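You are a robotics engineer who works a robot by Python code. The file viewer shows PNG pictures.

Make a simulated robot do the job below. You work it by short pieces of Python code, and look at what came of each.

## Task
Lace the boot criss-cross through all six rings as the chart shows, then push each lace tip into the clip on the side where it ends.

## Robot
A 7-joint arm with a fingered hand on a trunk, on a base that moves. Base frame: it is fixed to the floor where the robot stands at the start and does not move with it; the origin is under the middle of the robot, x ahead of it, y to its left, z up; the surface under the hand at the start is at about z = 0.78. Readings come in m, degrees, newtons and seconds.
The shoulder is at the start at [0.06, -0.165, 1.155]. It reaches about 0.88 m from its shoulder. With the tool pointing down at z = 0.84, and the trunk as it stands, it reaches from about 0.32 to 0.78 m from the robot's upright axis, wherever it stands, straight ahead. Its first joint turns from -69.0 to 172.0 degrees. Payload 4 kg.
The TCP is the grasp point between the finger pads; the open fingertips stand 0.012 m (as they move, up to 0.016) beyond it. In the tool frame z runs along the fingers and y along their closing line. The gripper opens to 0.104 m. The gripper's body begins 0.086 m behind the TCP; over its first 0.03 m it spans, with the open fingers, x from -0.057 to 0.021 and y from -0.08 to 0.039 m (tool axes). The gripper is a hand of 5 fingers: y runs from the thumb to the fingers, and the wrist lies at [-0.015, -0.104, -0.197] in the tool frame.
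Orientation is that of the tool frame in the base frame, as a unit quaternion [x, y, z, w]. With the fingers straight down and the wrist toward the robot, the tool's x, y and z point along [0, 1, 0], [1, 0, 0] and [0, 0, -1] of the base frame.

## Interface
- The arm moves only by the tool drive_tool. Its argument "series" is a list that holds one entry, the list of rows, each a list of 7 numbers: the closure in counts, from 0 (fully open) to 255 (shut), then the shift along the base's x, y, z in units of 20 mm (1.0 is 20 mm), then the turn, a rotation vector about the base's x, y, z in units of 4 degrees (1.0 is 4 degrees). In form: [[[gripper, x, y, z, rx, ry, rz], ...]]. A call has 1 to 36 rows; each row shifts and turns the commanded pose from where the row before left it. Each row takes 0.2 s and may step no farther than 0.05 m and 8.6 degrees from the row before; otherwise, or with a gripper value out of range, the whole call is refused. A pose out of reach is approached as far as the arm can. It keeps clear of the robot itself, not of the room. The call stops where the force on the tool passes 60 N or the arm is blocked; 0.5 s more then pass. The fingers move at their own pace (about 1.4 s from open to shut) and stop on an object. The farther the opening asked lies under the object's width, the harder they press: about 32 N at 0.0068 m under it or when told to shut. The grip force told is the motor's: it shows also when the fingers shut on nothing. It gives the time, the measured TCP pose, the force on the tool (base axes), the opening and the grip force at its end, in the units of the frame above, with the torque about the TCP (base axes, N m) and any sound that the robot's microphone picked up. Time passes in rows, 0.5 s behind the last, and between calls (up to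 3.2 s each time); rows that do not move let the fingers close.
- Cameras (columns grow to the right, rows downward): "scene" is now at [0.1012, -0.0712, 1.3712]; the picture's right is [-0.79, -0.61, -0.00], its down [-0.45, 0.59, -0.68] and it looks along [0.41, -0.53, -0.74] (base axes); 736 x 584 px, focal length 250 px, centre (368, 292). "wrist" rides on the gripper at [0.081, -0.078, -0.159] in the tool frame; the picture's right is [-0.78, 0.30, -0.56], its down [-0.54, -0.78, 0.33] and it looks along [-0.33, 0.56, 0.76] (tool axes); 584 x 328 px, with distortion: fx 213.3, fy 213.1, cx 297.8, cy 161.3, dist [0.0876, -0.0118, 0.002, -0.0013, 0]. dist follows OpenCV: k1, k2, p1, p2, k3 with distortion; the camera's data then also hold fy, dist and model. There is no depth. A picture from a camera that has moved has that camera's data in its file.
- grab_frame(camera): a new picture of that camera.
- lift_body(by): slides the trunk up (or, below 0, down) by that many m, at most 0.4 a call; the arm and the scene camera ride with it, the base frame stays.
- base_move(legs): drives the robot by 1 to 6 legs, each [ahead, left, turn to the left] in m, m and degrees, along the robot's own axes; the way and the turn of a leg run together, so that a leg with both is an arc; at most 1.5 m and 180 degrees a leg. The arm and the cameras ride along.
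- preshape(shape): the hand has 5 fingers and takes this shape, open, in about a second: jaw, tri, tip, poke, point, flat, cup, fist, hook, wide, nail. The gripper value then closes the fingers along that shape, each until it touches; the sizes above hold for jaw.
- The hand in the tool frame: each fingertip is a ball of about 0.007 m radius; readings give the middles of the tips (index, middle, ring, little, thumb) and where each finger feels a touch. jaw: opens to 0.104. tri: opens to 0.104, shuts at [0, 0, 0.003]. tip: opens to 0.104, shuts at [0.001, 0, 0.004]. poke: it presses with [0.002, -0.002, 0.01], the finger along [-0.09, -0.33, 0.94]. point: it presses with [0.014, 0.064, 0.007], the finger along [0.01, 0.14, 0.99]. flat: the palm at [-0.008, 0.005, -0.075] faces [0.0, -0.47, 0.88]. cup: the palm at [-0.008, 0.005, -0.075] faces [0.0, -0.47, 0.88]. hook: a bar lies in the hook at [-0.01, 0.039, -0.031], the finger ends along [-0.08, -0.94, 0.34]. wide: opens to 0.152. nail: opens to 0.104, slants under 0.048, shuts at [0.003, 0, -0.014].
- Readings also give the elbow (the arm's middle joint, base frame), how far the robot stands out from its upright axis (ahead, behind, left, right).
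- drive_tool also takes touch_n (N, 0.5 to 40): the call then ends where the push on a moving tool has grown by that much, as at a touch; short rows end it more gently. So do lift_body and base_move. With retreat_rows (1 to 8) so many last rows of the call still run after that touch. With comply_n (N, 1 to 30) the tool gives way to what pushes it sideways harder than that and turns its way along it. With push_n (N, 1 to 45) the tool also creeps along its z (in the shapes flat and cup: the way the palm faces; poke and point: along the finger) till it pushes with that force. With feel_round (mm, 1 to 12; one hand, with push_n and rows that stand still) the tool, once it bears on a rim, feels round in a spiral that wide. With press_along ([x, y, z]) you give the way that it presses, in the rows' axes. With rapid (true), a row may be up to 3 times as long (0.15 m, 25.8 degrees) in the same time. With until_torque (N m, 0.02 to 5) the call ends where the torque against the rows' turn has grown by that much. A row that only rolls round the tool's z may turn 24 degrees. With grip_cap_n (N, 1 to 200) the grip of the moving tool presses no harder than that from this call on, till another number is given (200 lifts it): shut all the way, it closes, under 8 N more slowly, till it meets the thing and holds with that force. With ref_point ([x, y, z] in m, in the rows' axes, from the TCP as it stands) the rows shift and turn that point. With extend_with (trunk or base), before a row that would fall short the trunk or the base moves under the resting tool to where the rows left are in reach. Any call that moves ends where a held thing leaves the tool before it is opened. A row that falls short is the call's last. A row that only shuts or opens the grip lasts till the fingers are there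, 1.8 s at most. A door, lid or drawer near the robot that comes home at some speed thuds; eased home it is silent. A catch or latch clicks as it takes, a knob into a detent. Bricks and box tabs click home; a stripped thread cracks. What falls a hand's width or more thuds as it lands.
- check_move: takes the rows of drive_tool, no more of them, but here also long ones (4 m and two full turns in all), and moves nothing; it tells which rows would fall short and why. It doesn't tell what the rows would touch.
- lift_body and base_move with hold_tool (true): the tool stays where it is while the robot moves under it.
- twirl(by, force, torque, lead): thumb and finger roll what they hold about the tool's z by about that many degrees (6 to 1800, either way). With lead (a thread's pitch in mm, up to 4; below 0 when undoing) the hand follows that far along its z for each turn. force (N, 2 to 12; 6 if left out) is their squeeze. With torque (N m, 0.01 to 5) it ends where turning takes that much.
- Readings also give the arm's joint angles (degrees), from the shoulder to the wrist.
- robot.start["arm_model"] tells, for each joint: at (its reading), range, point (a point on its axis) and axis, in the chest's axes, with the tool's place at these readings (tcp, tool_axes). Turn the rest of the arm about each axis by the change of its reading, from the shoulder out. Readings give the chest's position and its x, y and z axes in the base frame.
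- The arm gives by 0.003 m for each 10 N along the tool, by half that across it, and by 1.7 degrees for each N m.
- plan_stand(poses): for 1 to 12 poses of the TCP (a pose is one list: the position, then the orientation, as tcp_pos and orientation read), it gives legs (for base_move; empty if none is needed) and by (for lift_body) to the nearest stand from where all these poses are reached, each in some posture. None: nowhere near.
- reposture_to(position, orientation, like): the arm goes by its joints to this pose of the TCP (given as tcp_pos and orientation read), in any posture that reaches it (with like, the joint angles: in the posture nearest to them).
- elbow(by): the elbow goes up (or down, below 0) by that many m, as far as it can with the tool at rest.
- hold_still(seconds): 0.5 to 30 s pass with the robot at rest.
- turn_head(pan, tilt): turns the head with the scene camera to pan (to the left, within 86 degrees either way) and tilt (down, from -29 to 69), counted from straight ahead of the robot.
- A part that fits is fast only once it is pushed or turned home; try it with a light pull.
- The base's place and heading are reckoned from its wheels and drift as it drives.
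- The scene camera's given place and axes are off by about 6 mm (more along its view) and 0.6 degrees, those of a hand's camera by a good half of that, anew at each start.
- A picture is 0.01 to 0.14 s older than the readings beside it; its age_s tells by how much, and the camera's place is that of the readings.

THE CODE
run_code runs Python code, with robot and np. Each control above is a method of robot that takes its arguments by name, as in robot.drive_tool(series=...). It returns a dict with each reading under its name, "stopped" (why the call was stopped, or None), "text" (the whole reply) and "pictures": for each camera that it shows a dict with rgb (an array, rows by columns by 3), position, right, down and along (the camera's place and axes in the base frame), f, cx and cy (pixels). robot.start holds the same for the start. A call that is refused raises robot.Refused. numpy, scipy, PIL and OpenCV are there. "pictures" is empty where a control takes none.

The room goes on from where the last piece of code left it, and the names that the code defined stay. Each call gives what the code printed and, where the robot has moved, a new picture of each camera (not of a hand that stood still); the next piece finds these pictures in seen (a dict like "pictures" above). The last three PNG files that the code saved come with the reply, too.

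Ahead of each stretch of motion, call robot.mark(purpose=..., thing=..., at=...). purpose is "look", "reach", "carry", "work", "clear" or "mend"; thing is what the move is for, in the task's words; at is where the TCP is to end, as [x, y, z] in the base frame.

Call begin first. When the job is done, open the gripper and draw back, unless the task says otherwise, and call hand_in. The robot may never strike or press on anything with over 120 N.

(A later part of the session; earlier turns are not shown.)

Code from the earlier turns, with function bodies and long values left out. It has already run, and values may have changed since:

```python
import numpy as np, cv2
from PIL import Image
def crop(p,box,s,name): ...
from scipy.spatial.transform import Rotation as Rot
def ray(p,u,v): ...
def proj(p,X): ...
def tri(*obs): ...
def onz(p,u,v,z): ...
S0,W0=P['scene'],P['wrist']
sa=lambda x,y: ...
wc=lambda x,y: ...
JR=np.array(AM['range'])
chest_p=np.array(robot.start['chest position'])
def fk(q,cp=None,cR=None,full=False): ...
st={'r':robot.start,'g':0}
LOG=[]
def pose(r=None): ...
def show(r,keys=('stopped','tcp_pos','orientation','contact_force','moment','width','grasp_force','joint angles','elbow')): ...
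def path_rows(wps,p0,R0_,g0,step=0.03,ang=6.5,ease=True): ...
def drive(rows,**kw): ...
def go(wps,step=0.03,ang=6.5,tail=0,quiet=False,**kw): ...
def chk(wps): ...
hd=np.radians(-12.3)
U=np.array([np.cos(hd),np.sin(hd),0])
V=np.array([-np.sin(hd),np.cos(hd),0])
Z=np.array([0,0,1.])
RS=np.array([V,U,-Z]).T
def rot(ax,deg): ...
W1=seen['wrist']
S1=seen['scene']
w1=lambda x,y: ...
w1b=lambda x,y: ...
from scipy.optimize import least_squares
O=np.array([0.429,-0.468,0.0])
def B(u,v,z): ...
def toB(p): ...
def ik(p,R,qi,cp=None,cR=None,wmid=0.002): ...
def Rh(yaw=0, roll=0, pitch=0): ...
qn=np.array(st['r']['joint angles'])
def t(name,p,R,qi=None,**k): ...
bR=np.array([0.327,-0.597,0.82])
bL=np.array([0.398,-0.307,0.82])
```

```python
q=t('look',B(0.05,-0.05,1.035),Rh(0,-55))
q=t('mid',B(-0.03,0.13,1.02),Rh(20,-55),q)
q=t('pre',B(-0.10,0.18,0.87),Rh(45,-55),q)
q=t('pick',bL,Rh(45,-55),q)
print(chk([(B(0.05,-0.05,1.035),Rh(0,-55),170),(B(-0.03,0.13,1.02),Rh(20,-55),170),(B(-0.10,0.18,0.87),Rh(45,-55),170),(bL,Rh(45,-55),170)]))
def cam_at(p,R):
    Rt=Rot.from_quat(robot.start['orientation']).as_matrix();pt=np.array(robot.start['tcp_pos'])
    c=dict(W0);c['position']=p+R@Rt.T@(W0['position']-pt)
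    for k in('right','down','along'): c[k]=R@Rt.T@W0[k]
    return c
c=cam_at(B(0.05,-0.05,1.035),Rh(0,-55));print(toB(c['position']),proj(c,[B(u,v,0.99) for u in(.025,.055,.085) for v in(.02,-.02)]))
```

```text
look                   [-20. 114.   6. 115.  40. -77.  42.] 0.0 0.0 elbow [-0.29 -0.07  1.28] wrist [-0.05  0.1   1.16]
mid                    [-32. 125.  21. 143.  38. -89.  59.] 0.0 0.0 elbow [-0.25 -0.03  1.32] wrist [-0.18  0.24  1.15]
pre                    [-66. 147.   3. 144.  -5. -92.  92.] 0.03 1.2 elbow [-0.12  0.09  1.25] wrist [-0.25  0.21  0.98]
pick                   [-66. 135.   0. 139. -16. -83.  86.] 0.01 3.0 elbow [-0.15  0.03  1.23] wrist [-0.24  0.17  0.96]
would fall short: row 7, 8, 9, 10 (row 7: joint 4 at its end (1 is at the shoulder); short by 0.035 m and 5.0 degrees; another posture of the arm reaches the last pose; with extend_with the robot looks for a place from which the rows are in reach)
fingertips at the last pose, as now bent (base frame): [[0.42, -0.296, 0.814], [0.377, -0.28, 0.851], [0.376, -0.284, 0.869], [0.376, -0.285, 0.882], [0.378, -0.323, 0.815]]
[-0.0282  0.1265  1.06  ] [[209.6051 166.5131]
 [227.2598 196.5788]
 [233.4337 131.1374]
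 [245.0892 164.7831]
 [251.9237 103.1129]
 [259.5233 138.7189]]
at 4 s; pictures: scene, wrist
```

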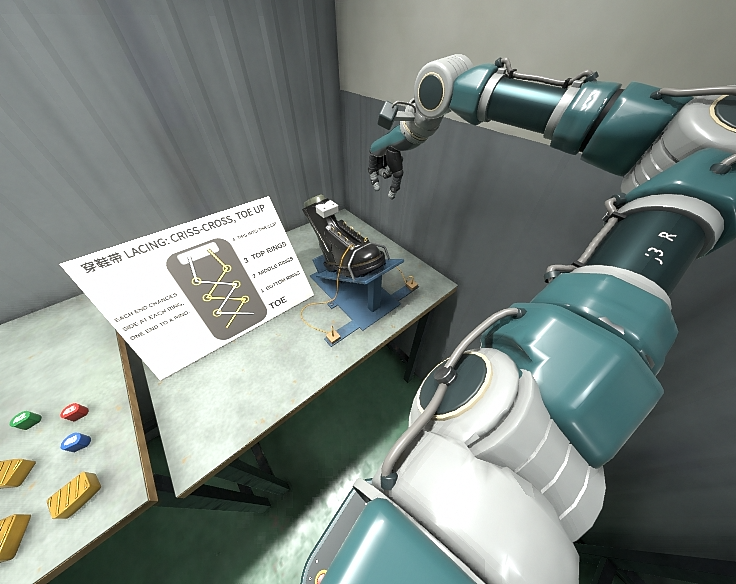

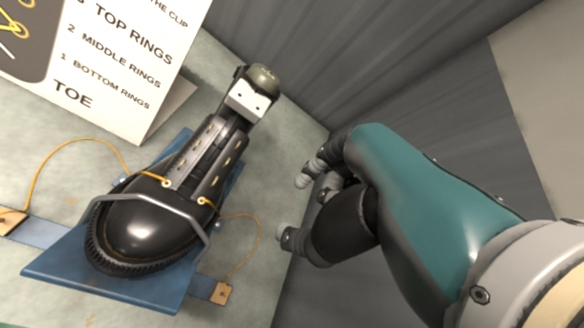

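```python
tp=B(0.05,-0.05,1.04)
robot.mark(purpose='look',thing='rings',at=list(tp))
r=go([(tp,Rh(0,-50),170)],tail=1)
def snap(cam='wrist'):
    r=robot.grab_frame(camera=cam);return r['pictures'][cam]
W2=snap();S2=snap('scene')
crop(W2,(170,40,330,240),6,'a.png')
```

```text
{'stopped': None, 'tcp_pos': [0.4675, -0.5264, 1.0377], 'orientation': [0.705, 0.569, -0.331, 0.265], 'contact_force': [-0.4, 0.0, -0.2], 'moment': [-0.02, 0.01, 0.04], 'width': 0.0355, 'grasp_force': 0.1, 'joint angles': [-14.4, 121.5, -2.4, 115.2, 46.8, -68.8, 47.4], 'elbow': [0.1244, -0.4559, 1.3208]}
{"joints allow a turn about the tool's z of": [130.0, -200.0]}
at 6 s; pictures: scene, wrist, a.png
```

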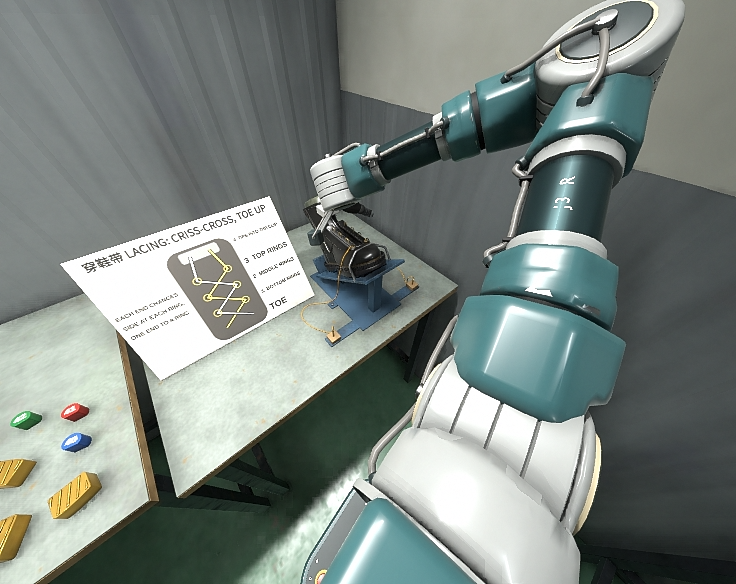

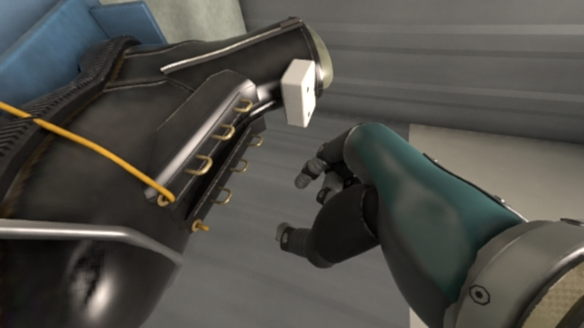

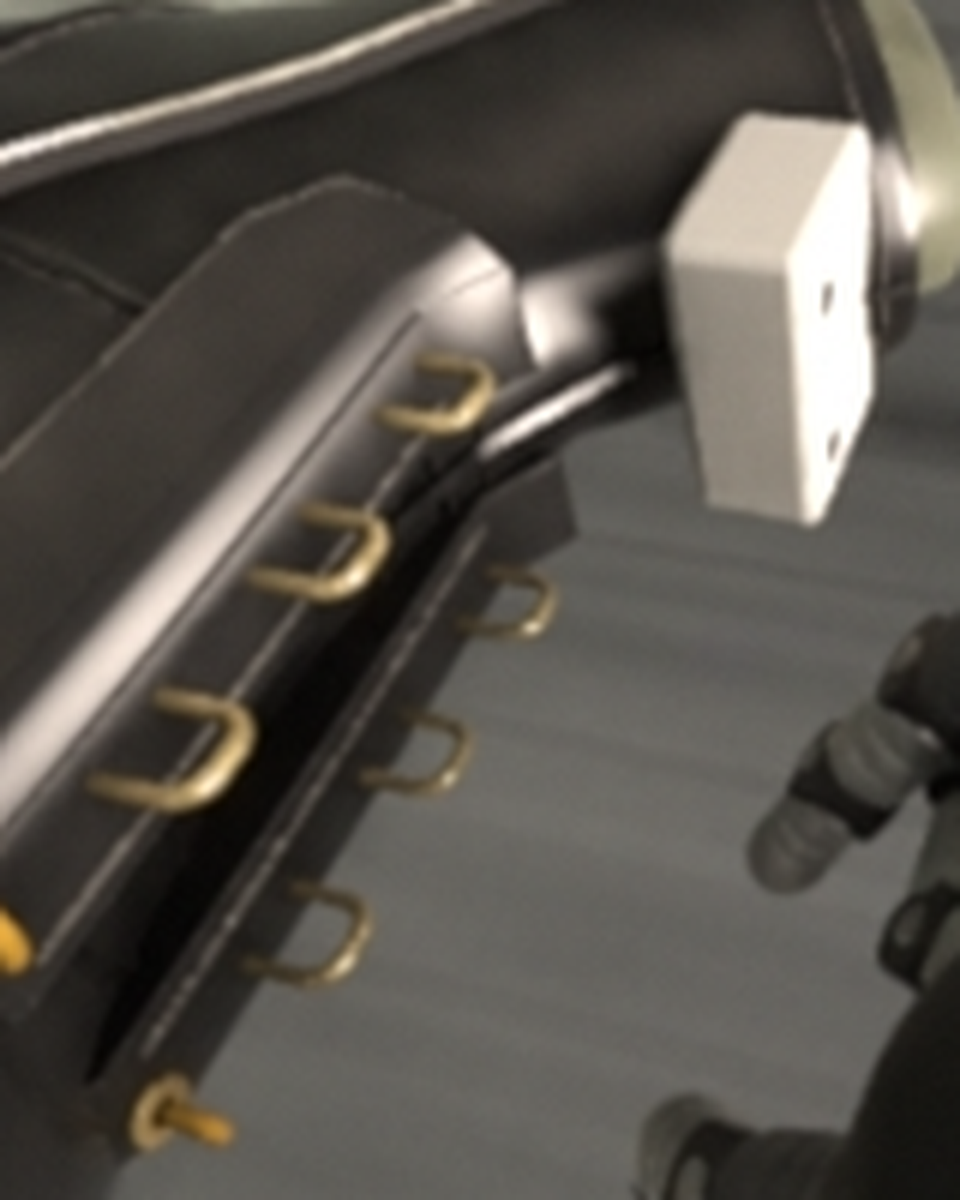

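```python
def gcrop(p,box,s,name,pts=None,gamma=1.0,grid=10,lines=None):
    a=np.array(p['rgb'] if isinstance(p,dict) else p)
    a=(255*(a/255.)**gamma).astype(np.uint8)
    im=Image.fromarray(a).crop(box);im=np.array(im.resize((im.width*s,im.height*s),Image.BICUBIC))
    f=lambda u,v:(int(round((u-box[0]+.5)*s)),int(round((v-box[1]+.5)*s)))
    if grid:
        for u in range((box[0]//grid+1)*grid,box[2],grid):
            x=f(u,0)[0];cv2.line(im,(x,0),(x,8),(0,255,255),1);cv2.putText(im,str(u),(x-12,20),0,0.4,(0,255,255),1)
        for v in range((box[1]//grid+1)*grid,box[3],grid):
            y=f(0,v)[1];cv2.line(im,(0,y),(8,y),(0,255,255),1);cv2.putText(im,str(v),(10,y+4),0,0.4,(0,255,255),1)
    if pts is not None:
        for u,v in np.array(pts).reshape(-1,2): cv2.circle(im,f(u,v),2,(255,0,0),-1)
    if lines is not None:
        for L in lines:
            cv2.polylines(im,[np.array([f(u,v) for u,v in L])],False,(0,255,0),1,cv2.LINE_AA)
    Image.fromarray(im).save(name)
def avg(cam='wrist',n=4):
    ps=[snap(cam) for _ in range(n)];p=dict(ps[-1]);p['rgb']=np.clip(np.mean([q['rgb'].astype(float) for q in ps],0),0,255).astype(np.uint8)
    p['tcp']=pose();p['tips']=np.array(st['r']['fingertips']);return p
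W2=avg()
gcrop(W2,(150,90,270,245),8,'a.png',gamma=0.7)
gcrop(W1,(155,85,275,215),9,'b.png',gamma=0.8)
gcrop(W2,(265,150,335,255),10,'c.png',gamma=0.7)
print(st['r']['fingertips'])
```

```text
[[0.0015, 0.024, 0.0045], [-0.009, -0.0041, -0.0472], [-0.0249, -0.0072, -0.0544], [-0.0362, -0.0083, -0.0619], [0.0007, -0.0251, 0.0026]]
at 6 s; pictures: a.png, b.png, c.png
```

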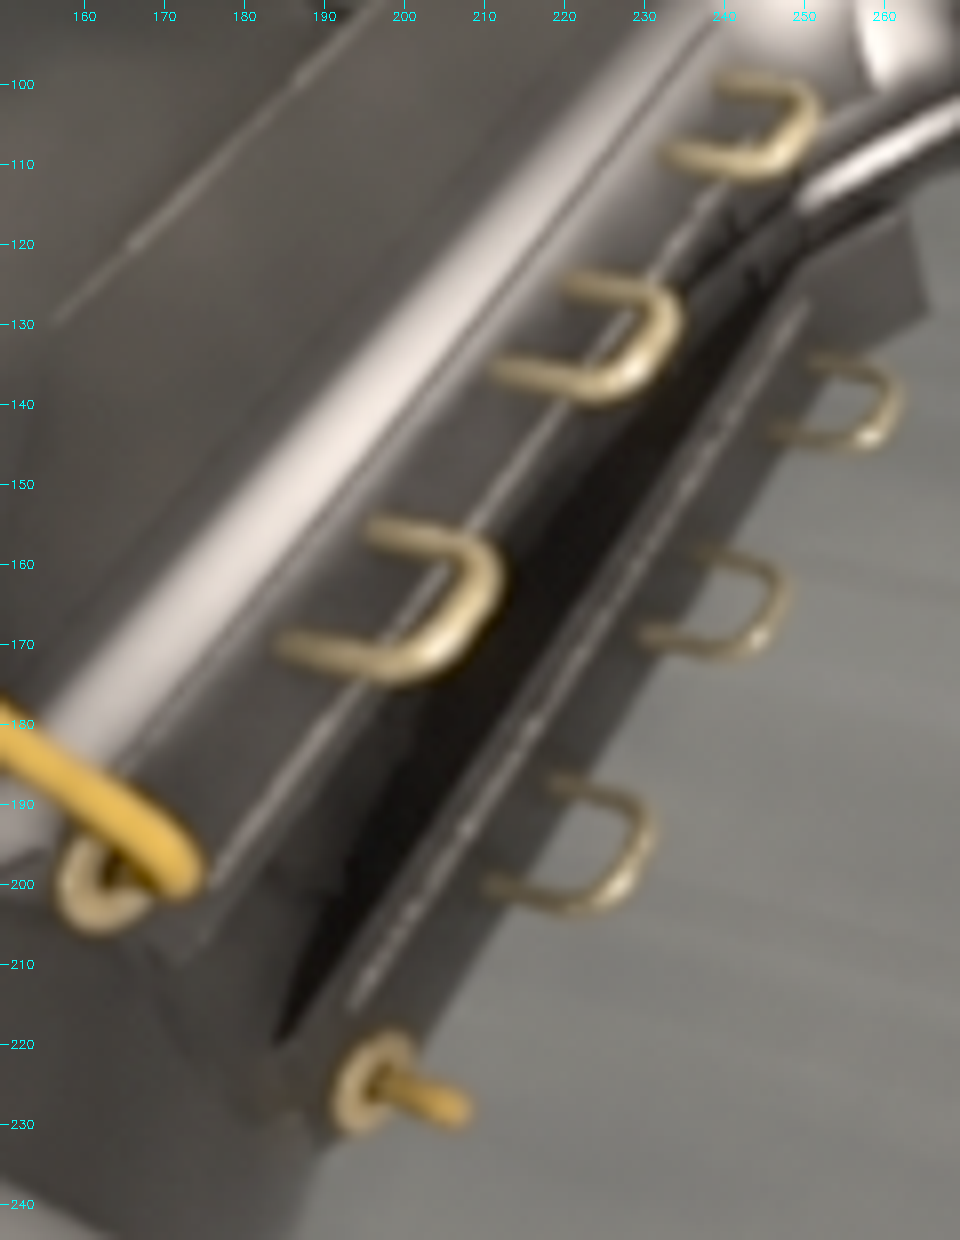

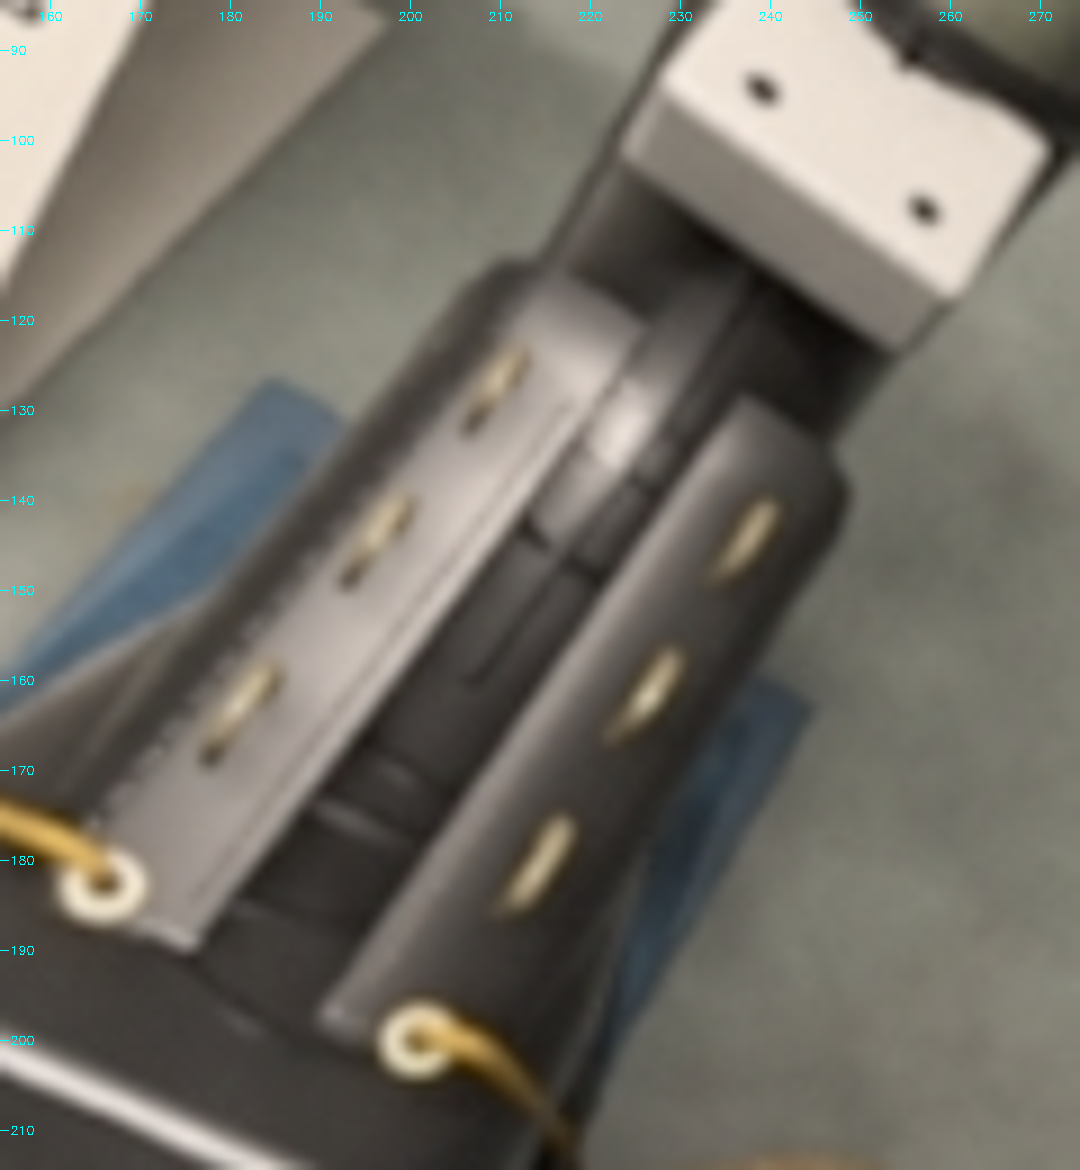

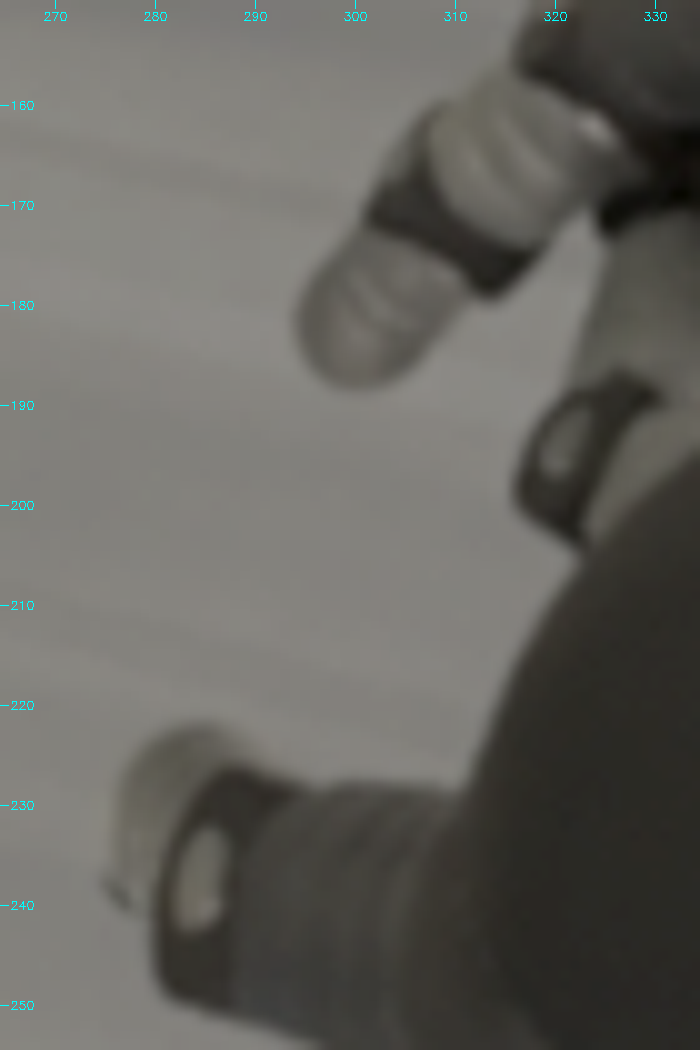

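```python
# nominal mount from pictures
W0['tcp']=pose(robot.start);W1['tcp']=pose(LOG[0])
def mount(p):
    t_,R=p['tcp'];C=np.array([p['right'],p['down'],p['along']]).T
    return R.T@(p['position']-t_),R.T@C
ms=[mount(p) for p in (W0,W1,W2)]
for m in ms: print(m[0],Rot.from_matrix(m[1]).as_rotvec())
Mt=np.mean([m[0] for m in ms],0);MR=Rot.from_matrix([m[1] for m in ms]).mean().as_matrix()
def corr(p,x,dv=None):
    C=Rot.from_matrix(np.array([p['right'],p['down'],p['along']]).T).as_matrix()
    R=C@MR.T;t_=p['position']-R@Mt   # tool pose from camera data
    if dv is not None: t_=t_+dv[:3];R=Rot.from_rotvec(dv[3:]).as_matrix()@R
    c=dict(p);c['position']=t_+R@(Mt+x[:3]);C=R@Rot.from_rotvec(x[3:6]).as_matrix()@MR
    c['right'],c['down'],c['along']=C.T;c['tool']=(t_,R);return c
px=lambda box,s:(lambda x,y:(box[0]+x/s-.5,box[1]+y/s-.5))
a=px((150,90),8);b=px((155,85),9);a6=px((170,40),6);c5=px((140,90),5)
OBS=[]
def add(p,d):
    for k,v in d.items(): OBS.append((p,k,np.array(v[:2],float),v[2] if len(v)>2 else 0.4))
add(W2,{'eyeL':a(105,880),'eyeR':a(375,1083),'L1n':a(284,648),'L1f':a(375,530),'L2n':a(498,371),'L2f':a(570,285),'L3n':a(668,154),'L3f':a(722,84),
 'R1n':a(490,886),'R1f':a(553,782),'R2n':a(645,634),'R2f':a(700,549),'R3n':a(772,430),'R3f':a(813,360),
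 'L1t':a(460,618),'L2t':a(650,347),'L3t':a(795,130),'R1t':a(636,858),'R2t':a(774,613),'R3t':a(887,410),'clipL':a6(828,297),'clipR':a6(835,445)})
add(W1,{'eyeL':b(103,885),'eyeR':b(419,1041),'L1n':b(210,757),'L2n':b(348,580),'L3n':b(473,426),'R1n':b(505,910),'R2n':b(613,738),'R3n':b(716,578),
 'L1t':b(251,689)+(0.7,),'L2t':b(388,519)+(0.7,),'L3t':b(507,370)+(0.7,),'R1t':b(553,843)+(0.7,),'R2t':b(664,672)+(0.7,),'R3t':b(759,521)+(0.7,),'clipL':b(762,90),'clipR':b(924,210)})
add(W0,{'eyeL':c5(716,497)+(0.6,),'eyeR':c5(798,573)+(0.6,)})
TIPOBS=[((0.0015,0.024,0.0045),(300.8,181.7)),((0.0007,-0.0251,0.0026),(284.3,230.2))]
def bootpts(y):
    ox,oy,oz,h,u1,du,hv,w,ht,ez,cu,cv_,cz,ev=y
    Uu=np.array([np.cos(h),np.sin(h),0]);Vv=np.array([-np.sin(h),np.cos(h),0]);o=np.array([ox,oy,oz])
    f=lambda u,v,z:o+u*Uu+v*Vv+z*Z
    d={}
    for s,sg in(('L',1),('R',-1)):
        d['eye'+s]=f(0,sg*ev,ez);d['clip'+s]=f(cu,sg*cv_,cz)
        for i in range(3):
            uc=u1+i*du
            d[f'{s}{i+1}n']=f(uc-w/2,sg*hv,0);d[f'{s}{i+1}f']=f(uc+w/2,sg*hv,0);d[f'{s}{i+1}t']=f(uc,sg*hv,ht)
    return d
y0=np.array([0.429,-0.468,0.982,hd,0.025,0.03,0.02,0.012,0.012,0.001,0.125,0.014,0.04,0.02])
def BA(verbose=True):
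    global CX,BY,BP
    views=[];
    for o in OBS:
        if not any(o[0] is v for v in views): views.append(o[0])
    free=sorted({o[1] for o in OBS}-set(bootpts(y0)))
    f0=[tri(*[(o[0],*o[2]) for o in OBS if o[1]==k])[0] for k in free]
    nv=len(views)
    def res(z):
        x=z[:6];d=bootpts(z[6:20]);dv=z[20:20+6*nv].reshape(-1,6)
        for k,X in zip(free,z[20+6*nv:].reshape(-1,3)): d[k]=X
        out=[]
        for v,dd in zip(views,dv):
            c=corr(v,x,dd);oo=[o for o in OBS if o[0] is v]
            out+=list(((proj(c,[d[o[1]] for o in oo])-[o[2] for o in oo])/np.array([[o[3]] for o in oo])).ravel())
        c=corr(W2,x)
        for X,uv in TIPOBS: out+=list((proj(c,c['tool'][0]+c['tool'][1]@X)[0]-uv)/0.5)
        out+=list(x[:3]/0.003)+list(x[3:]/np.radians(0.35))+list((dv[:,:3]/0.0004).ravel())+list((dv[:,3:]/np.radians(0.08)).ravel())
        return np.array(out)
    z0=np.r_[np.zeros(6),y0,np.zeros(6*nv),np.ravel(f0)]
    s=least_squares(res,z0,x_scale=0.001,loss='soft_l1',f_scale=2)
    CX=s.x[:6];BY=s.x[6:20];BP=bootpts(BY)
    for k,X in zip(free,s.x[20+6*nv:].reshape(-1,3)): BP[k]=X
    sd=np.sqrt(np.diag(np.linalg.inv(s.jac.T@s.jac)))
    if verbose:
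        print('rms',np.sqrt(np.mean(s.fun**2)),'mount mm',CX[:3]*1000,np.degrees(CX[3:]),'sd',sd[:3]*1000)
        print('boot',BY,np.degrees(BY[3]),'sd mm',(sd[6:20]*1000).round(1));print('views',(s.x[20:20+6*nv].reshape(-1,6)*1000).round(1))
    return s
s=BA();print(s.fun.round(1))
```

```text
[ 0.0807 -0.0782 -0.1589] [-0.6711  0.6715  2.509 ]
[ 0.0821 -0.0797 -0.1567] [-0.6739  0.6707  2.5052]
[ 0.0826 -0.0779 -0.1583] [-0.6752  0.6716  2.5055]
rms 0.6790345821146443 mount mm [ 0.5836  0.8439 -2.3451] [-0.0024  0.32   -0.2973] sd [0.8718 0.808  1.543 ]
boot [ 0.4317 -0.4662  0.9799 -0.217   0.026   0.0303  0.02    0.0118  0.0117  0.0005  0.1263  0.0136  0.0474  0.0203] -12.4339429852014 sd mm [0.6 1.  0.7 4.4 0.3 0.2 0.2 0.2 0.2 0.3 0.9 0.3 0.5 0.3]
views [[-0.3 -0.1 -0.2  0.   0.4 -0.1]
 [ 0.5  0.1  0.2  0.2 -0.8 -0.1]
 [-0.1 -0.  -0.1 -0.   0.3 -0.1]]
[ 0.7 -1.1 -1.1  1.9  0.3 -0.2 -0.   0.6  0.   0.2 -1.  -1.2 -1.5 -0.3 -1.2 -1.5  0.5 -0.3  1.1 -0.2  0.8  0.1 -0.1  0.3  0.6 -0.3  1.2 -0.5  0.4  0.1  0.1
  0.4  1.   1.  -1.5  0.6 -0.7  0.2 -0.2  0.3 -0.2  0.5 -0.6  0.3 -0.1 -0.2  0.5 -0.3  0.2 -0.3  0.6  0.4 -0.6  0.7 -0.7 -0.2  0.7 -1.1 -0.5  0.6  0.4  0.2
  0.7 -0.4  0.8 -0.8 -0.7  1.1 -0.6  0.6 -0.2  0.2 -0.2 -1.   0.1 -0.8  0.7  1.1 -1.  -0.1 -0.9 -0.1  1.6  0.2  0.2  0.3 -0.8 -0.   0.9 -0.8 -0.9 -0.2 -0.4
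  1.3  0.3  0.6 -0.3 -0.1 -0.1  0.   0.3 -0.1  0.1 -0.5 -0.1 -0.   0.2 -0.1]
at 6 s; pictures: none, as the robot has not moved
```

```python
r=robot.grab_frame(camera='wrist');print(r['text'][:600]);print(r.keys())
if 'tcp_pos' in r:
    p=r['pictures']['wrist'];p['tcp']=pose(r);print(mount(p)[0],Rot.from_matrix(mount(p)[1]).as_rotvec())
qn=np.array(st['r']['joint angles']);q=qn
wp=[(B(0.03,0.07,1.04),Rh(35,-50),170),(B(-0.01,0.17,0.97),Rh(70,-52),170),(B(-0.085,0.165,0.875),Rh(80,-55),170),(bL,Rh(80,-55),170)]
for w in wp:
    q=t('w',w[0],w[1],q);print('   cam',toB(w[0]+w[1]@Mt))
print(chk(wp))
```

```text
taken
dict_keys(['stopped', 'text', 'taken', 'pictures'])
w                      [ 14. 101. -15. 132.  39. -62.  19.] 0.0 0.0 elbow [-0.35 -0.11  1.22] wrist [-0.14  0.13  1.18]
   cam [-0.1339  0.1671  1.0788]
w                      [ 33. 102. -50. 140.  20. -31.  12.] 0.0 0.0 elbow [-0.37 -0.12  1.21] wrist [-0.18  0.12  1.1 ]
   cam [-0.2012  0.156   1.0028]
w                      [ 14. 105. -66. 140. -54. -31.  62.] 0.0 0.0 elbow [-0.36 -0.11  1.23] wrist [-0.25  0.09  1.  ]
   cam [-0.2723  0.1182  0.8986]
w                      [  7.  97. -62. 130. -62. -30.  66.] 0.0 0.0 elbow [-0.35 -0.11  1.18] wrist [-0.23  0.07  0.95]
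   cam [-0.2519  0.1039  0.8436]
every row is in reach
fingertips at the last pose, as now bent (base frame): [[0.41, -0.286, 0.816], [0.366, -0.299, 0.854], [0.367, -0.302, 0.872], [0.367, -0.304, 0.885], [0.391, -0.332, 0.818]]
at 6 s; pictures: scene, wrist
```

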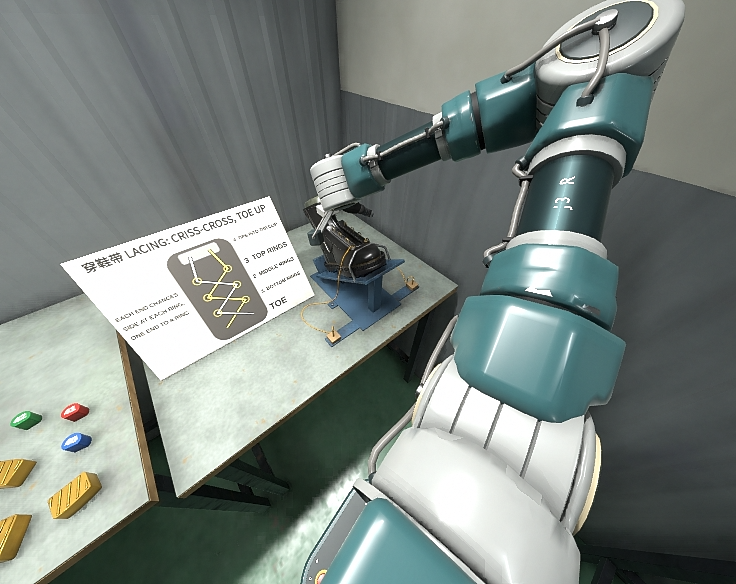

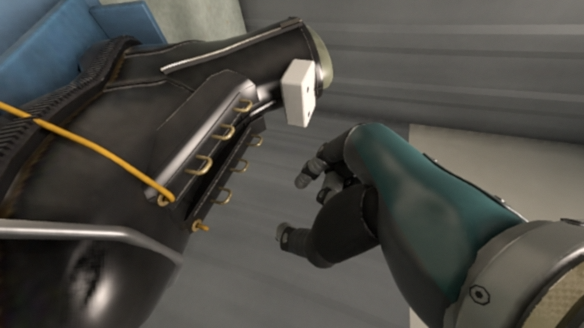

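```python
Mt,MR=ms[0];MR=Rot.from_matrix(MR).as_matrix()
s=BA()
def pose_from(p): return corr(p,np.zeros(6))['tool']
_pose_reading=pose
def now():
    return pose_from(snap())
def go(wps,step=0.03,ang=6.5,tail=0,quiet=False,ease=True,**kw):
    p,R=now();rows=path_rows(wps,p,R,st['g'],step,ang,ease)
    rows+= [[rows[-1][0],0,0,0,0,0,0]]*tail
    while rows:
        r=drive(rows[:36],**kw);rows=rows[36:]
        if r['stopped']: break
    if not quiet: show(r)
    return r
def avg(cam='wrist',n=4):
    ps=[snap(cam) for _ in range(n)];p=dict(ps[-1]);p['rgb']=np.clip(np.mean([q['rgb'].astype(float) for q in ps[1:]],0),0,255).astype(np.uint8)
    p['tips']=np.array(st['r']['fingertips']);return p
print(now()[0],toB(now()[0]))
robot.mark(purpose='reach',thing='left lace tip',at=list(wp[2][0]))
r=go([(w[0],w[1],190) for w in wp[:3]],tail=1)
W3=avg();print(toB(pose_from(W3)[0]))
gcrop(W3,(170,110,340,270),6,'a.png',gamma=0.8)
```

```text
rms 0.667592248006956 mount mm [ 1.5592  0.7196 -1.7888] [ 0.0306  0.2628 -0.2619] sd [0.8655 0.7981 1.5318]
boot [ 0.4315 -0.4656  0.9793 -0.2176  0.0259  0.0302  0.02    0.0117  0.0117  0.0005  0.1261  0.0136  0.0473  0.0203] -12.47011066674419 sd mm [0.6 1.  0.7 4.4 0.3 0.2 0.2 0.2 0.2 0.3 0.9 0.3 0.5 0.3]
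views [[-0.3  0.  -0.1  0.1  0.4 -0. ]
 [ 0.4 -0.   0.1  0.  -0.6 -0.2]
 [-0.1 -0.  -0.1  0.   0.3 -0.1]]
[ 0.4682 -0.5258  1.0365] [ 0.0506 -0.0481  1.0365]
{'stopped': None, 'tcp_pos': [0.3804, -0.2904, 0.8754], 'orientation': [0.174, 0.871, -0.087, 0.451], 'contact_force': [0.4, -0.2, 0.4], 'moment': [0.02, 0.02, 0.01], 'width': 0.0259, 'grasp_force': 0.0, 'joint angles': [30.5, 104.2, -80.1, 140.4, -50.9, -27.3, 56.7], 'elbow': [0.0302, -0.4997, 1.211]}
{"joints allow a turn about the tool's z of": [230.0, -70.0]}
[-0.0864  0.1636  0.8757]
at 10 s; pictures: scene, wrist, a.png
```

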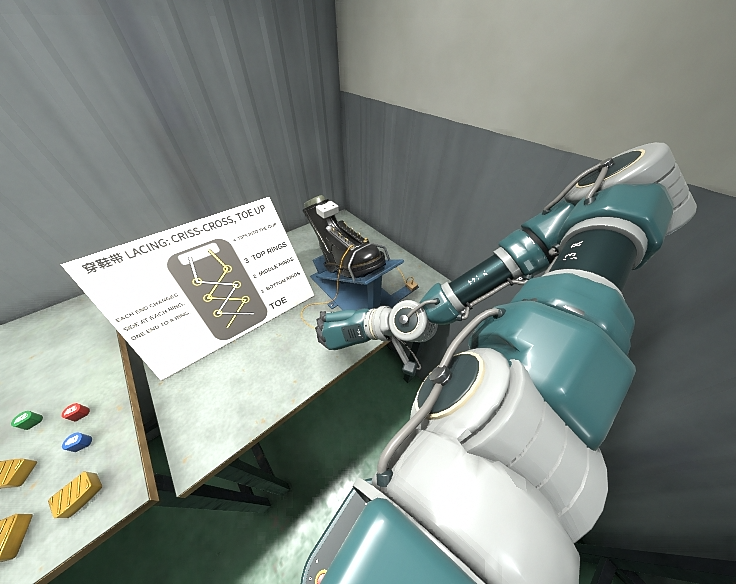

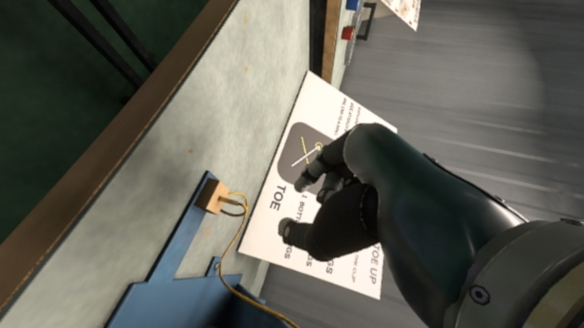

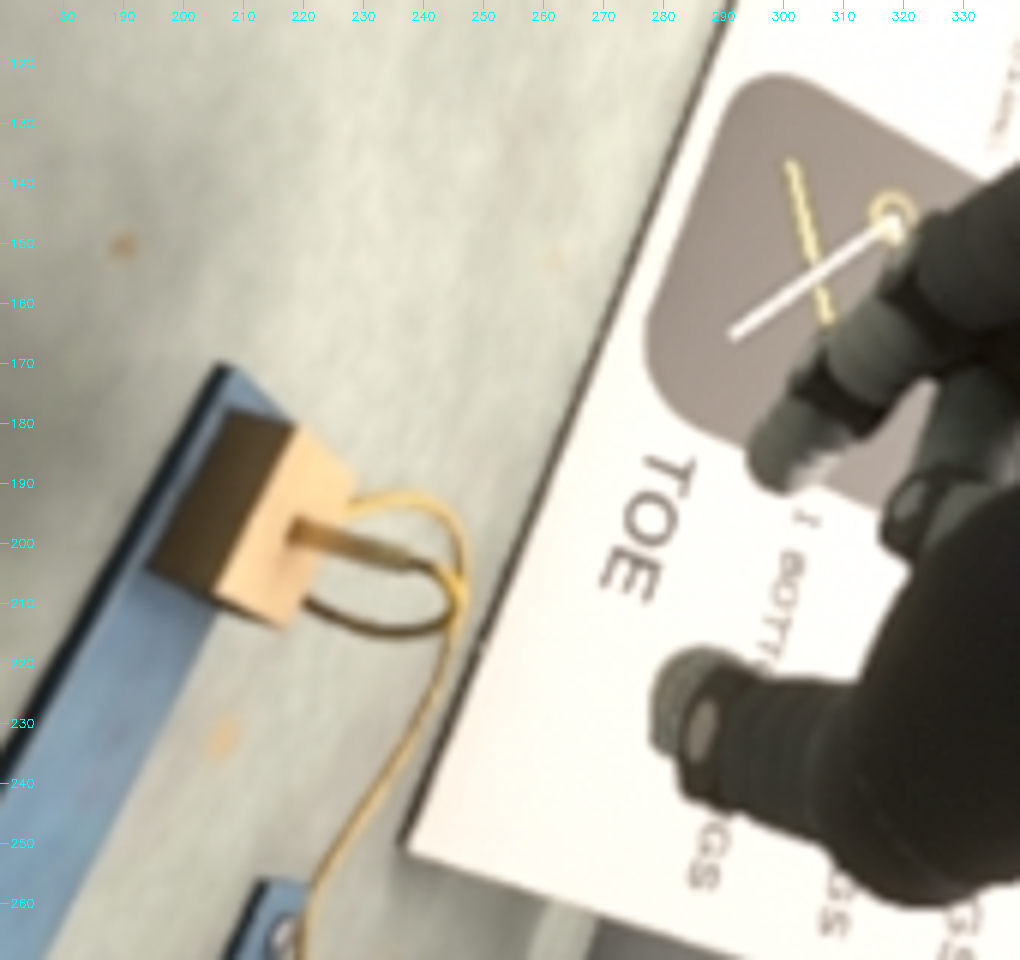

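```python
gcrop(W3,(190,165,260,225),16,'a.png',gamma=1.0,grid=5)
gcrop(W0,(155,170,205,215),20,'b.png',gamma=1.0,grid=5)
gcrop(W1,(0,190,50,245),18,'c.png',gamma=1.0,grid=5)
```

```text
at 10 s; pictures: a.png, b.png, c.png
```

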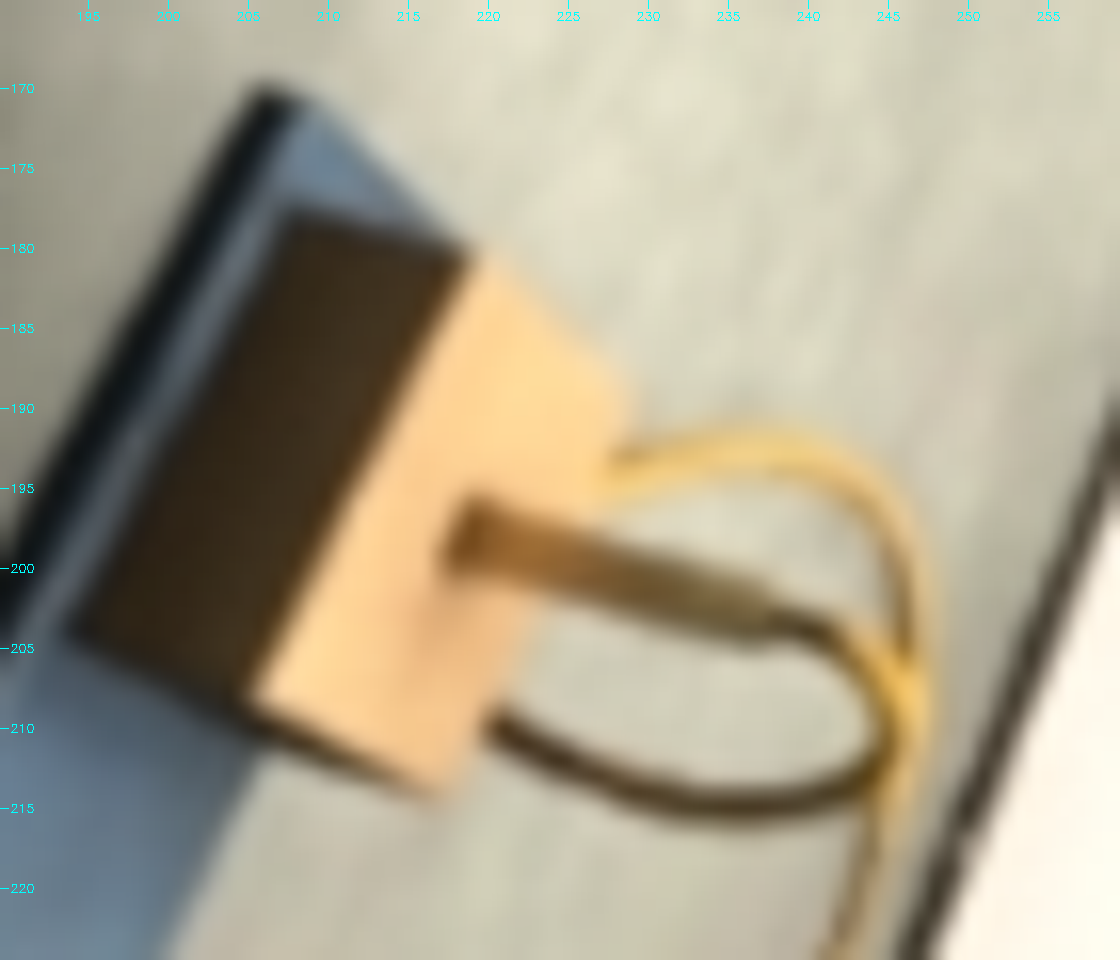

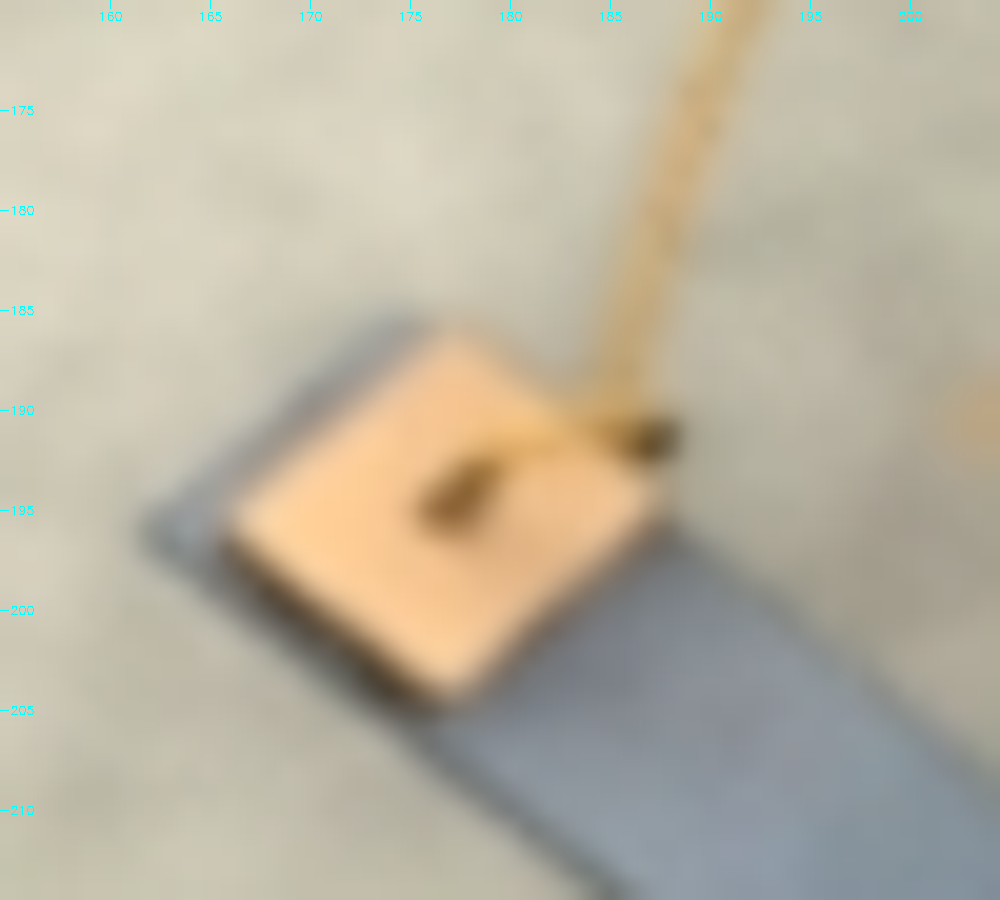

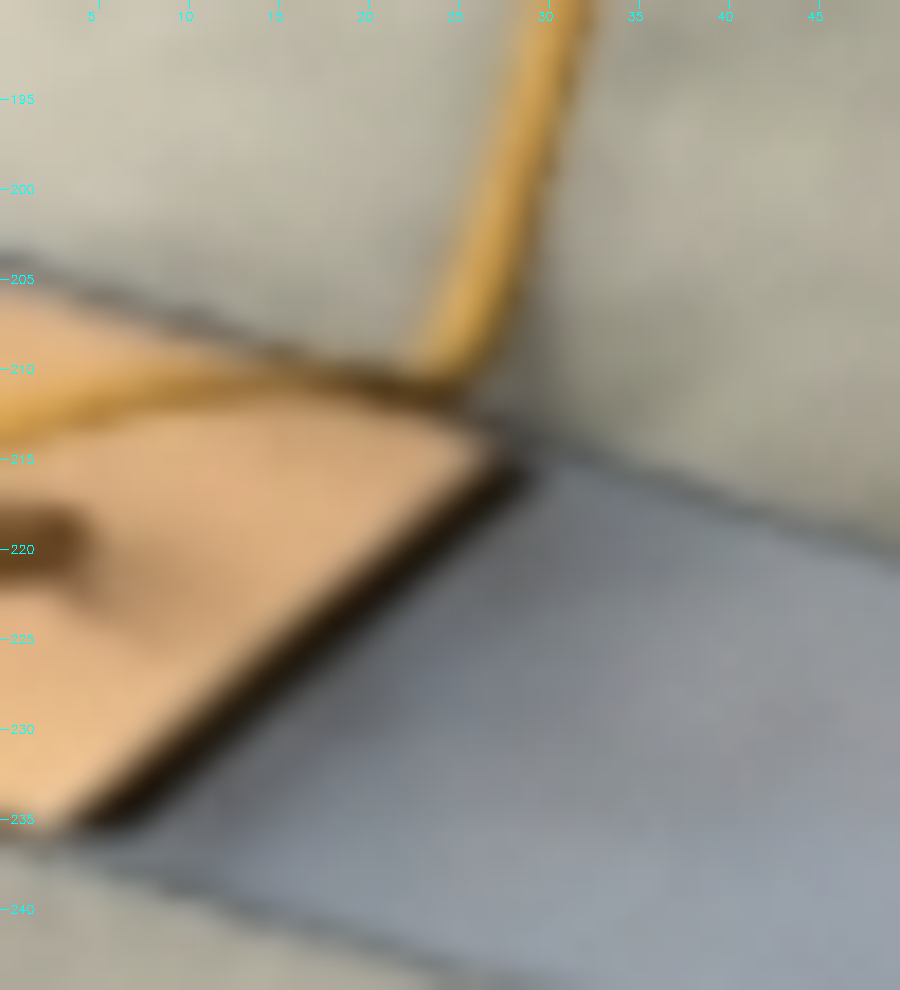

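```python
a=px((190,165),16);b=px((155,170),20);c=px((0,190),18)
add(W3,{'bL_h':a(475,540),'bL_nl':a(482,250),'bL_nr':a(243,703),'bL_fr':a(440,797),'bL_fl':a(635,410)+(0.8,)})
add(W0,{'bL_h':b(450,513),'bL_nl':b(222,525),'bL_nr':b(448,712),'bL_fr':b(668,497),'bL_fl':b(450,325)+(0.8,)})
add(W1,{'bL_h':c(55,550)+(0.8,),'bL_nr':c(55,830)+(0.8,),'bL_fr':c(505,440)+(0.8,)})
s=BA()
for k in BP:
    if k.startswith('bL'): print(k,BP[k],toB(BP[k]))
def cc(p): return corr(p,CX)
def online(c,uv,X0,d):
    o,r_=ray(c,*uv);A=np.array([d,-r_]).T;s_=np.linalg.lstsq(A,o-X0,rcond=None)[0];return s_[0],np.linalg.norm(X0+s_[0]*d-o-s_[1]*r_)
print(online(cc(W3),a(765,618),BP['bL_h'],Z),online(cc(W3),a(285,205),BP['bL_nl'],Z))
print(np.linalg.norm(cc(W3)['position']-BP['bL_h'])/213)
```

```text
rms 0.6326577074650827 mount mm [ 1.5184  1.1802 -0.4349] [-0.0072  0.0672 -0.2555] sd [0.826  0.67   0.9101]
boot [ 0.4317 -0.4665  0.9794 -0.2165  0.0258  0.0301  0.0199  0.0117  0.0116  0.0005  0.1256  0.0136  0.047   0.0203] -12.402863773777591 sd mm [0.6 0.5 0.7 4.  0.3 0.2 0.2 0.2 0.2 0.3 0.8 0.2 0.5 0.2]
views [[-0.4 -0.  -0.1  0.4  0.5  0. ]
 [ 0.5  0.1  0.2  0.6 -0.5 -0. ]
 [-0.1 -0.2 -0.1 -1.   0.  -0.3]
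 [-0.   0.2 -0.   0.1  0.   0. ]]
bL_fl [ 0.4077 -0.2945  0.7987] [-0.0578  0.165   0.7987]
bL_fr [ 0.4019 -0.3207  0.798 ] [-0.0578  0.1382  0.798 ]
bL_h [ 0.3914 -0.3048  0.7992] [-0.0716  0.1514  0.7992]
bL_nl [ 0.3808 -0.288   0.7985] [-0.0854  0.1655  0.7985]
bL_nr [ 0.3738 -0.3153  0.7986] [-0.0865  0.1374  0.7986]
(np.float64(0.019366332217359), np.float64(0.0002499249085631942)) (np.float64(-0.012648132179556676), np.float64(0.0007204903670913238))
0.0010756827782457943
at 10 s; pictures: none, as the robot has not moved
```

```python
def margin(q): return np.min(np.minimum(q-JR[:,0],JR[:,1]-q))
def best(p,R,cp,cR=None,seeds=None):
    out=[]
    for qi in seeds:
        q,e,a_,pts=ik(p,R,np.array(qi,float),cp,cR,wmid=0.001)
        out.append((e*1000+a_>0.8,-margin(q),q,e,a_,pts))
    out.sort(key=lambda o:(o[0],o[1]));return out[0][2:]
sm=[[-50,130,15,55,140,-100,160],[10,60,-10,60,150,-100,150],[30,20,0,60,150,-100,150]]
sp=[[110,50,-130,50,120,-110,-160],[30,80,-20,50,150,-100,-160]]
for dz in (0,0.1,0.2):
  for du,dv in ((0,0),(0,0.1),(0.05,0.15),(0.05,-0.15)):
    cp=chest_p+dz*Z+du*U+dv*V
    for pit in (0,-20):
        q,e,a_,pts=best(B(.056,-.02,.985),Rh(-180,0,pit),cp,seeds=sm+sp)
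        print(dz,du,dv,pit,np.round(q),round(e,3),round(a_,1),'m',round(margin(q)),toB(pts[3]).round(2))
```

```text
0 0 0 0 [ -62.  138.   17.   44.  140. -110.  172.] 0.0 0.0 m 0 [-0.15  0.05  1.26]
0 0 0 -20 [ 106.   69. -105.   71.   99. -109. -166.] 0.0 0.0 m 6 [-0.23 -0.06  1.19]
0 0 0.1 0 [ -66.  137.    0.   31.  148. -108.  154.] 0.01 3.3 m 0 [-0.15  0.14  1.24]
0 0 0.1 -20 [-46. 125.   9.  54. 132. -91. 167.] 0.0 0.0 m 5 [-0.21  0.08  1.28]
0 0.05 0.15 0 [ -66.  131.    0.   28.  142. -110.  148.] 0.001 0.4 m 0 [-0.11  0.16  1.23]
0 0.05 0.15 -20 [-33. 120.  -3.  59. 128. -90. 164.] 0.0 0.0 m 8 [-0.21  0.1   1.28]
0 0.05 -0.15 0 [ 108.   55. -114.   77.  122. -115. -145.] 0.0 0.0 m 0 [-0.12 -0.15  1.21]
0 0.05 -0.15 -20 [ 107.   67. -103.   96.  108. -104. -137.] 0.0 0.0 m 11 [-0.17 -0.2   1.19]
0.1 0 0 0 [-66. 143.   0.  53. 155. -91. 169.] 0.01 3.3 m 0 [-0.13  0.07  1.35]
0.1 0 0 -20 [  87.   70.  -95.   71.   95.  -99. -166.] 0.0 0.0 m 6 [-0.23 -0.06  1.25]
0.1 0 0.1 0 [  82.   44.  -96.    7.   83. -115.  152.] 0.005 1.6 m 0 [-0.13  0.15  1.22]
0.1 0 0.1 -20 [-60. 124.  12.  54. 135. -80. 167.] 0.0 0.0 m 5 [-0.19  0.08  1.34]
0.1 0.05 0.15 0 [  84.   57. -101.   21.   88. -114.  154.] 0.0 0.0 m 1 [-0.12  0.14  1.23]
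0.1 0.05 0.15 -20 [-49. 116.   4.  59. 129. -79. 164.] 0.0 0.0 m 8 [-0.19  0.1   1.34]
0.1 0.05 -0.15 0 [  92.   56. -106.   76.  114. -108. -147.] 0.0 0.0 m 7 [-0.11 -0.15  1.26]
0.1 0.05 -0.15 -20 [  88.   67.  -96.   96.  100.  -95. -139.] 0.0 0.0 m 20 [-0.16 -0.2   1.25]
0.2 0 0 0 [  70.   53.  -84.   46.   90. -107. -172.] 0.013 5.2 m 0 [-0.17  0.01  1.28]
0.2 0 0 -20 [  69.   66.  -86.   65.   92.  -90. -169.] 0.0 0.0 m 3 [-0.22 -0.05  1.3 ]
0.2 0 0.1 0 [  69.   43.  -66.    7.   63. -106.  154.] 0.013 4.1 m 5 [-0.14  0.16  1.27]
0.2 0 0.1 -20 [ 54.  63. -56.  46.  76. -97. 172.] 0.0 0.0 m 0 [-0.22  0.06  1.27]
0.2 0.05 0.15 0 [  66.   48.  -57.    7.   54. -106.  148.] 0.006 1.9 m 5 [-0.1   0.18  1.27]
0.2 0.05 0.15 -20 [ 62.  74. -80.  52.  91. -88. 169.] 0.0 0.0 m 3 [-0.21  0.07  1.3 ]
0.2 0.05 -0.15 0 [  77.   52.  -99.   69.  107. -101. -152.] 0.0 0.0 m 14 [-0.11 -0.14  1.3 ]
0.2 0.05 -0.15 -20 [  71.   64.  -90.   91.   92.  -86. -141.] 0.0 0.0 m 29 [-0.16 -0.19  1.3 ]
at 10 s; pictures: none, as the robot has not moved
```

```python
X,e=tri((S0,341,92),(cc(W0),508,123),(cc(W1),487,37),(cc(W2),409,124));print('room corner',X,toB(X),e)
zz=X[2]
for uv in [(500,134),(600,160),(730,194)]: print('dado',onz(S0,*uv,zz),toB(onz(S0,*uv,zz)))
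for uv in [(457,286),(178,497),(345,208),(160,500)]: print('table',toB(onz(S0,*uv,0.782)))
for uv in [(0,146),(235,327)]: print('table edge W0',toB(onz(cc(W0),*uv,0.782)))
for uv in [(329,133),(272,327)]: print('table right W1',toB(onz(cc(W1),*uv,0.782)))
# lace on the table, left
pts=[onz(cc(W0),*c5(*q_),0.784) for q_ in [(490,474),(462,420),(440,360),(410,322),(370,312),(320,325),(280,365),(248,430),(232,505)]]
print(toB(np.array(pts)),np.sum(np.linalg.norm(np.diff(pts,axis=0),axis=1)))
print('card',[toB(tri((S0,*a_),(cc(W0),*b_))[0]) for a_,b_ in [((314,295),(241,160)),((268.5,196),(324,78))]])
print('plate',[toB(tri((cc(W1),*a_),(cc(W0),*b_))[0]) for a_,b_ in [((19,272),(225,222))]])
Image.fromarray(S0['rgb']).crop((280,250,620,584)).resize((1020,1002),Image.LANCZOS).save('a.png')
```

```text
room corner [ 0.8225 -0.8592  1.2007] [ 0.4678 -0.2984  1.2007] [0.0039, 0.0015, 0.0039, 0.0007]
dado [ 0.2535 -0.7396  1.2007] [-0.1137 -0.3027  1.2007]
dado [ 0.0639 -0.6972  1.2007] [-0.3079 -0.3018  1.2007]
dado [-0.0979 -0.6603  1.2007] [-0.4739 -0.3001  1.2007]
table [-0.1582 -0.2672  0.782 ]
table [-0.1555  0.5632  0.782 ]
table [ 0.4786 -0.2856  0.782 ]
table [-0.1391  0.5892  0.782 ]
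table edge W0 [-0.1622  0.3827  0.782 ]
table edge W0 [-0.1866 -0.1164  0.782 ]
table right W1 [ 0.4443 -0.2719  0.782 ]
table right W1 [-0.0942 -0.2768  0.782 ]
[[ 0.038   0.0738  0.784 ]
 [ 0.0499  0.1028  0.784 ]
 [ 0.0666  0.1321  0.784 ]
 [ 0.0714  0.1561  0.784 ]
 [ 0.0609  0.1727  0.784 ]
 [ 0.0385  0.1832  0.784 ]
 [ 0.0108  0.1808  0.784 ]
 [-0.0214  0.168   0.784 ]
 [-0.0504  0.1483  0.784 ]] 0.23147704338883612
card [array([0.0925, 0.1131, 0.7967]), array([0.2359, 0.112 , 1.0545])]
plate [array([-0.0987,  0.0638,  0.9613])]
at 10 s; pictures: a.png
```

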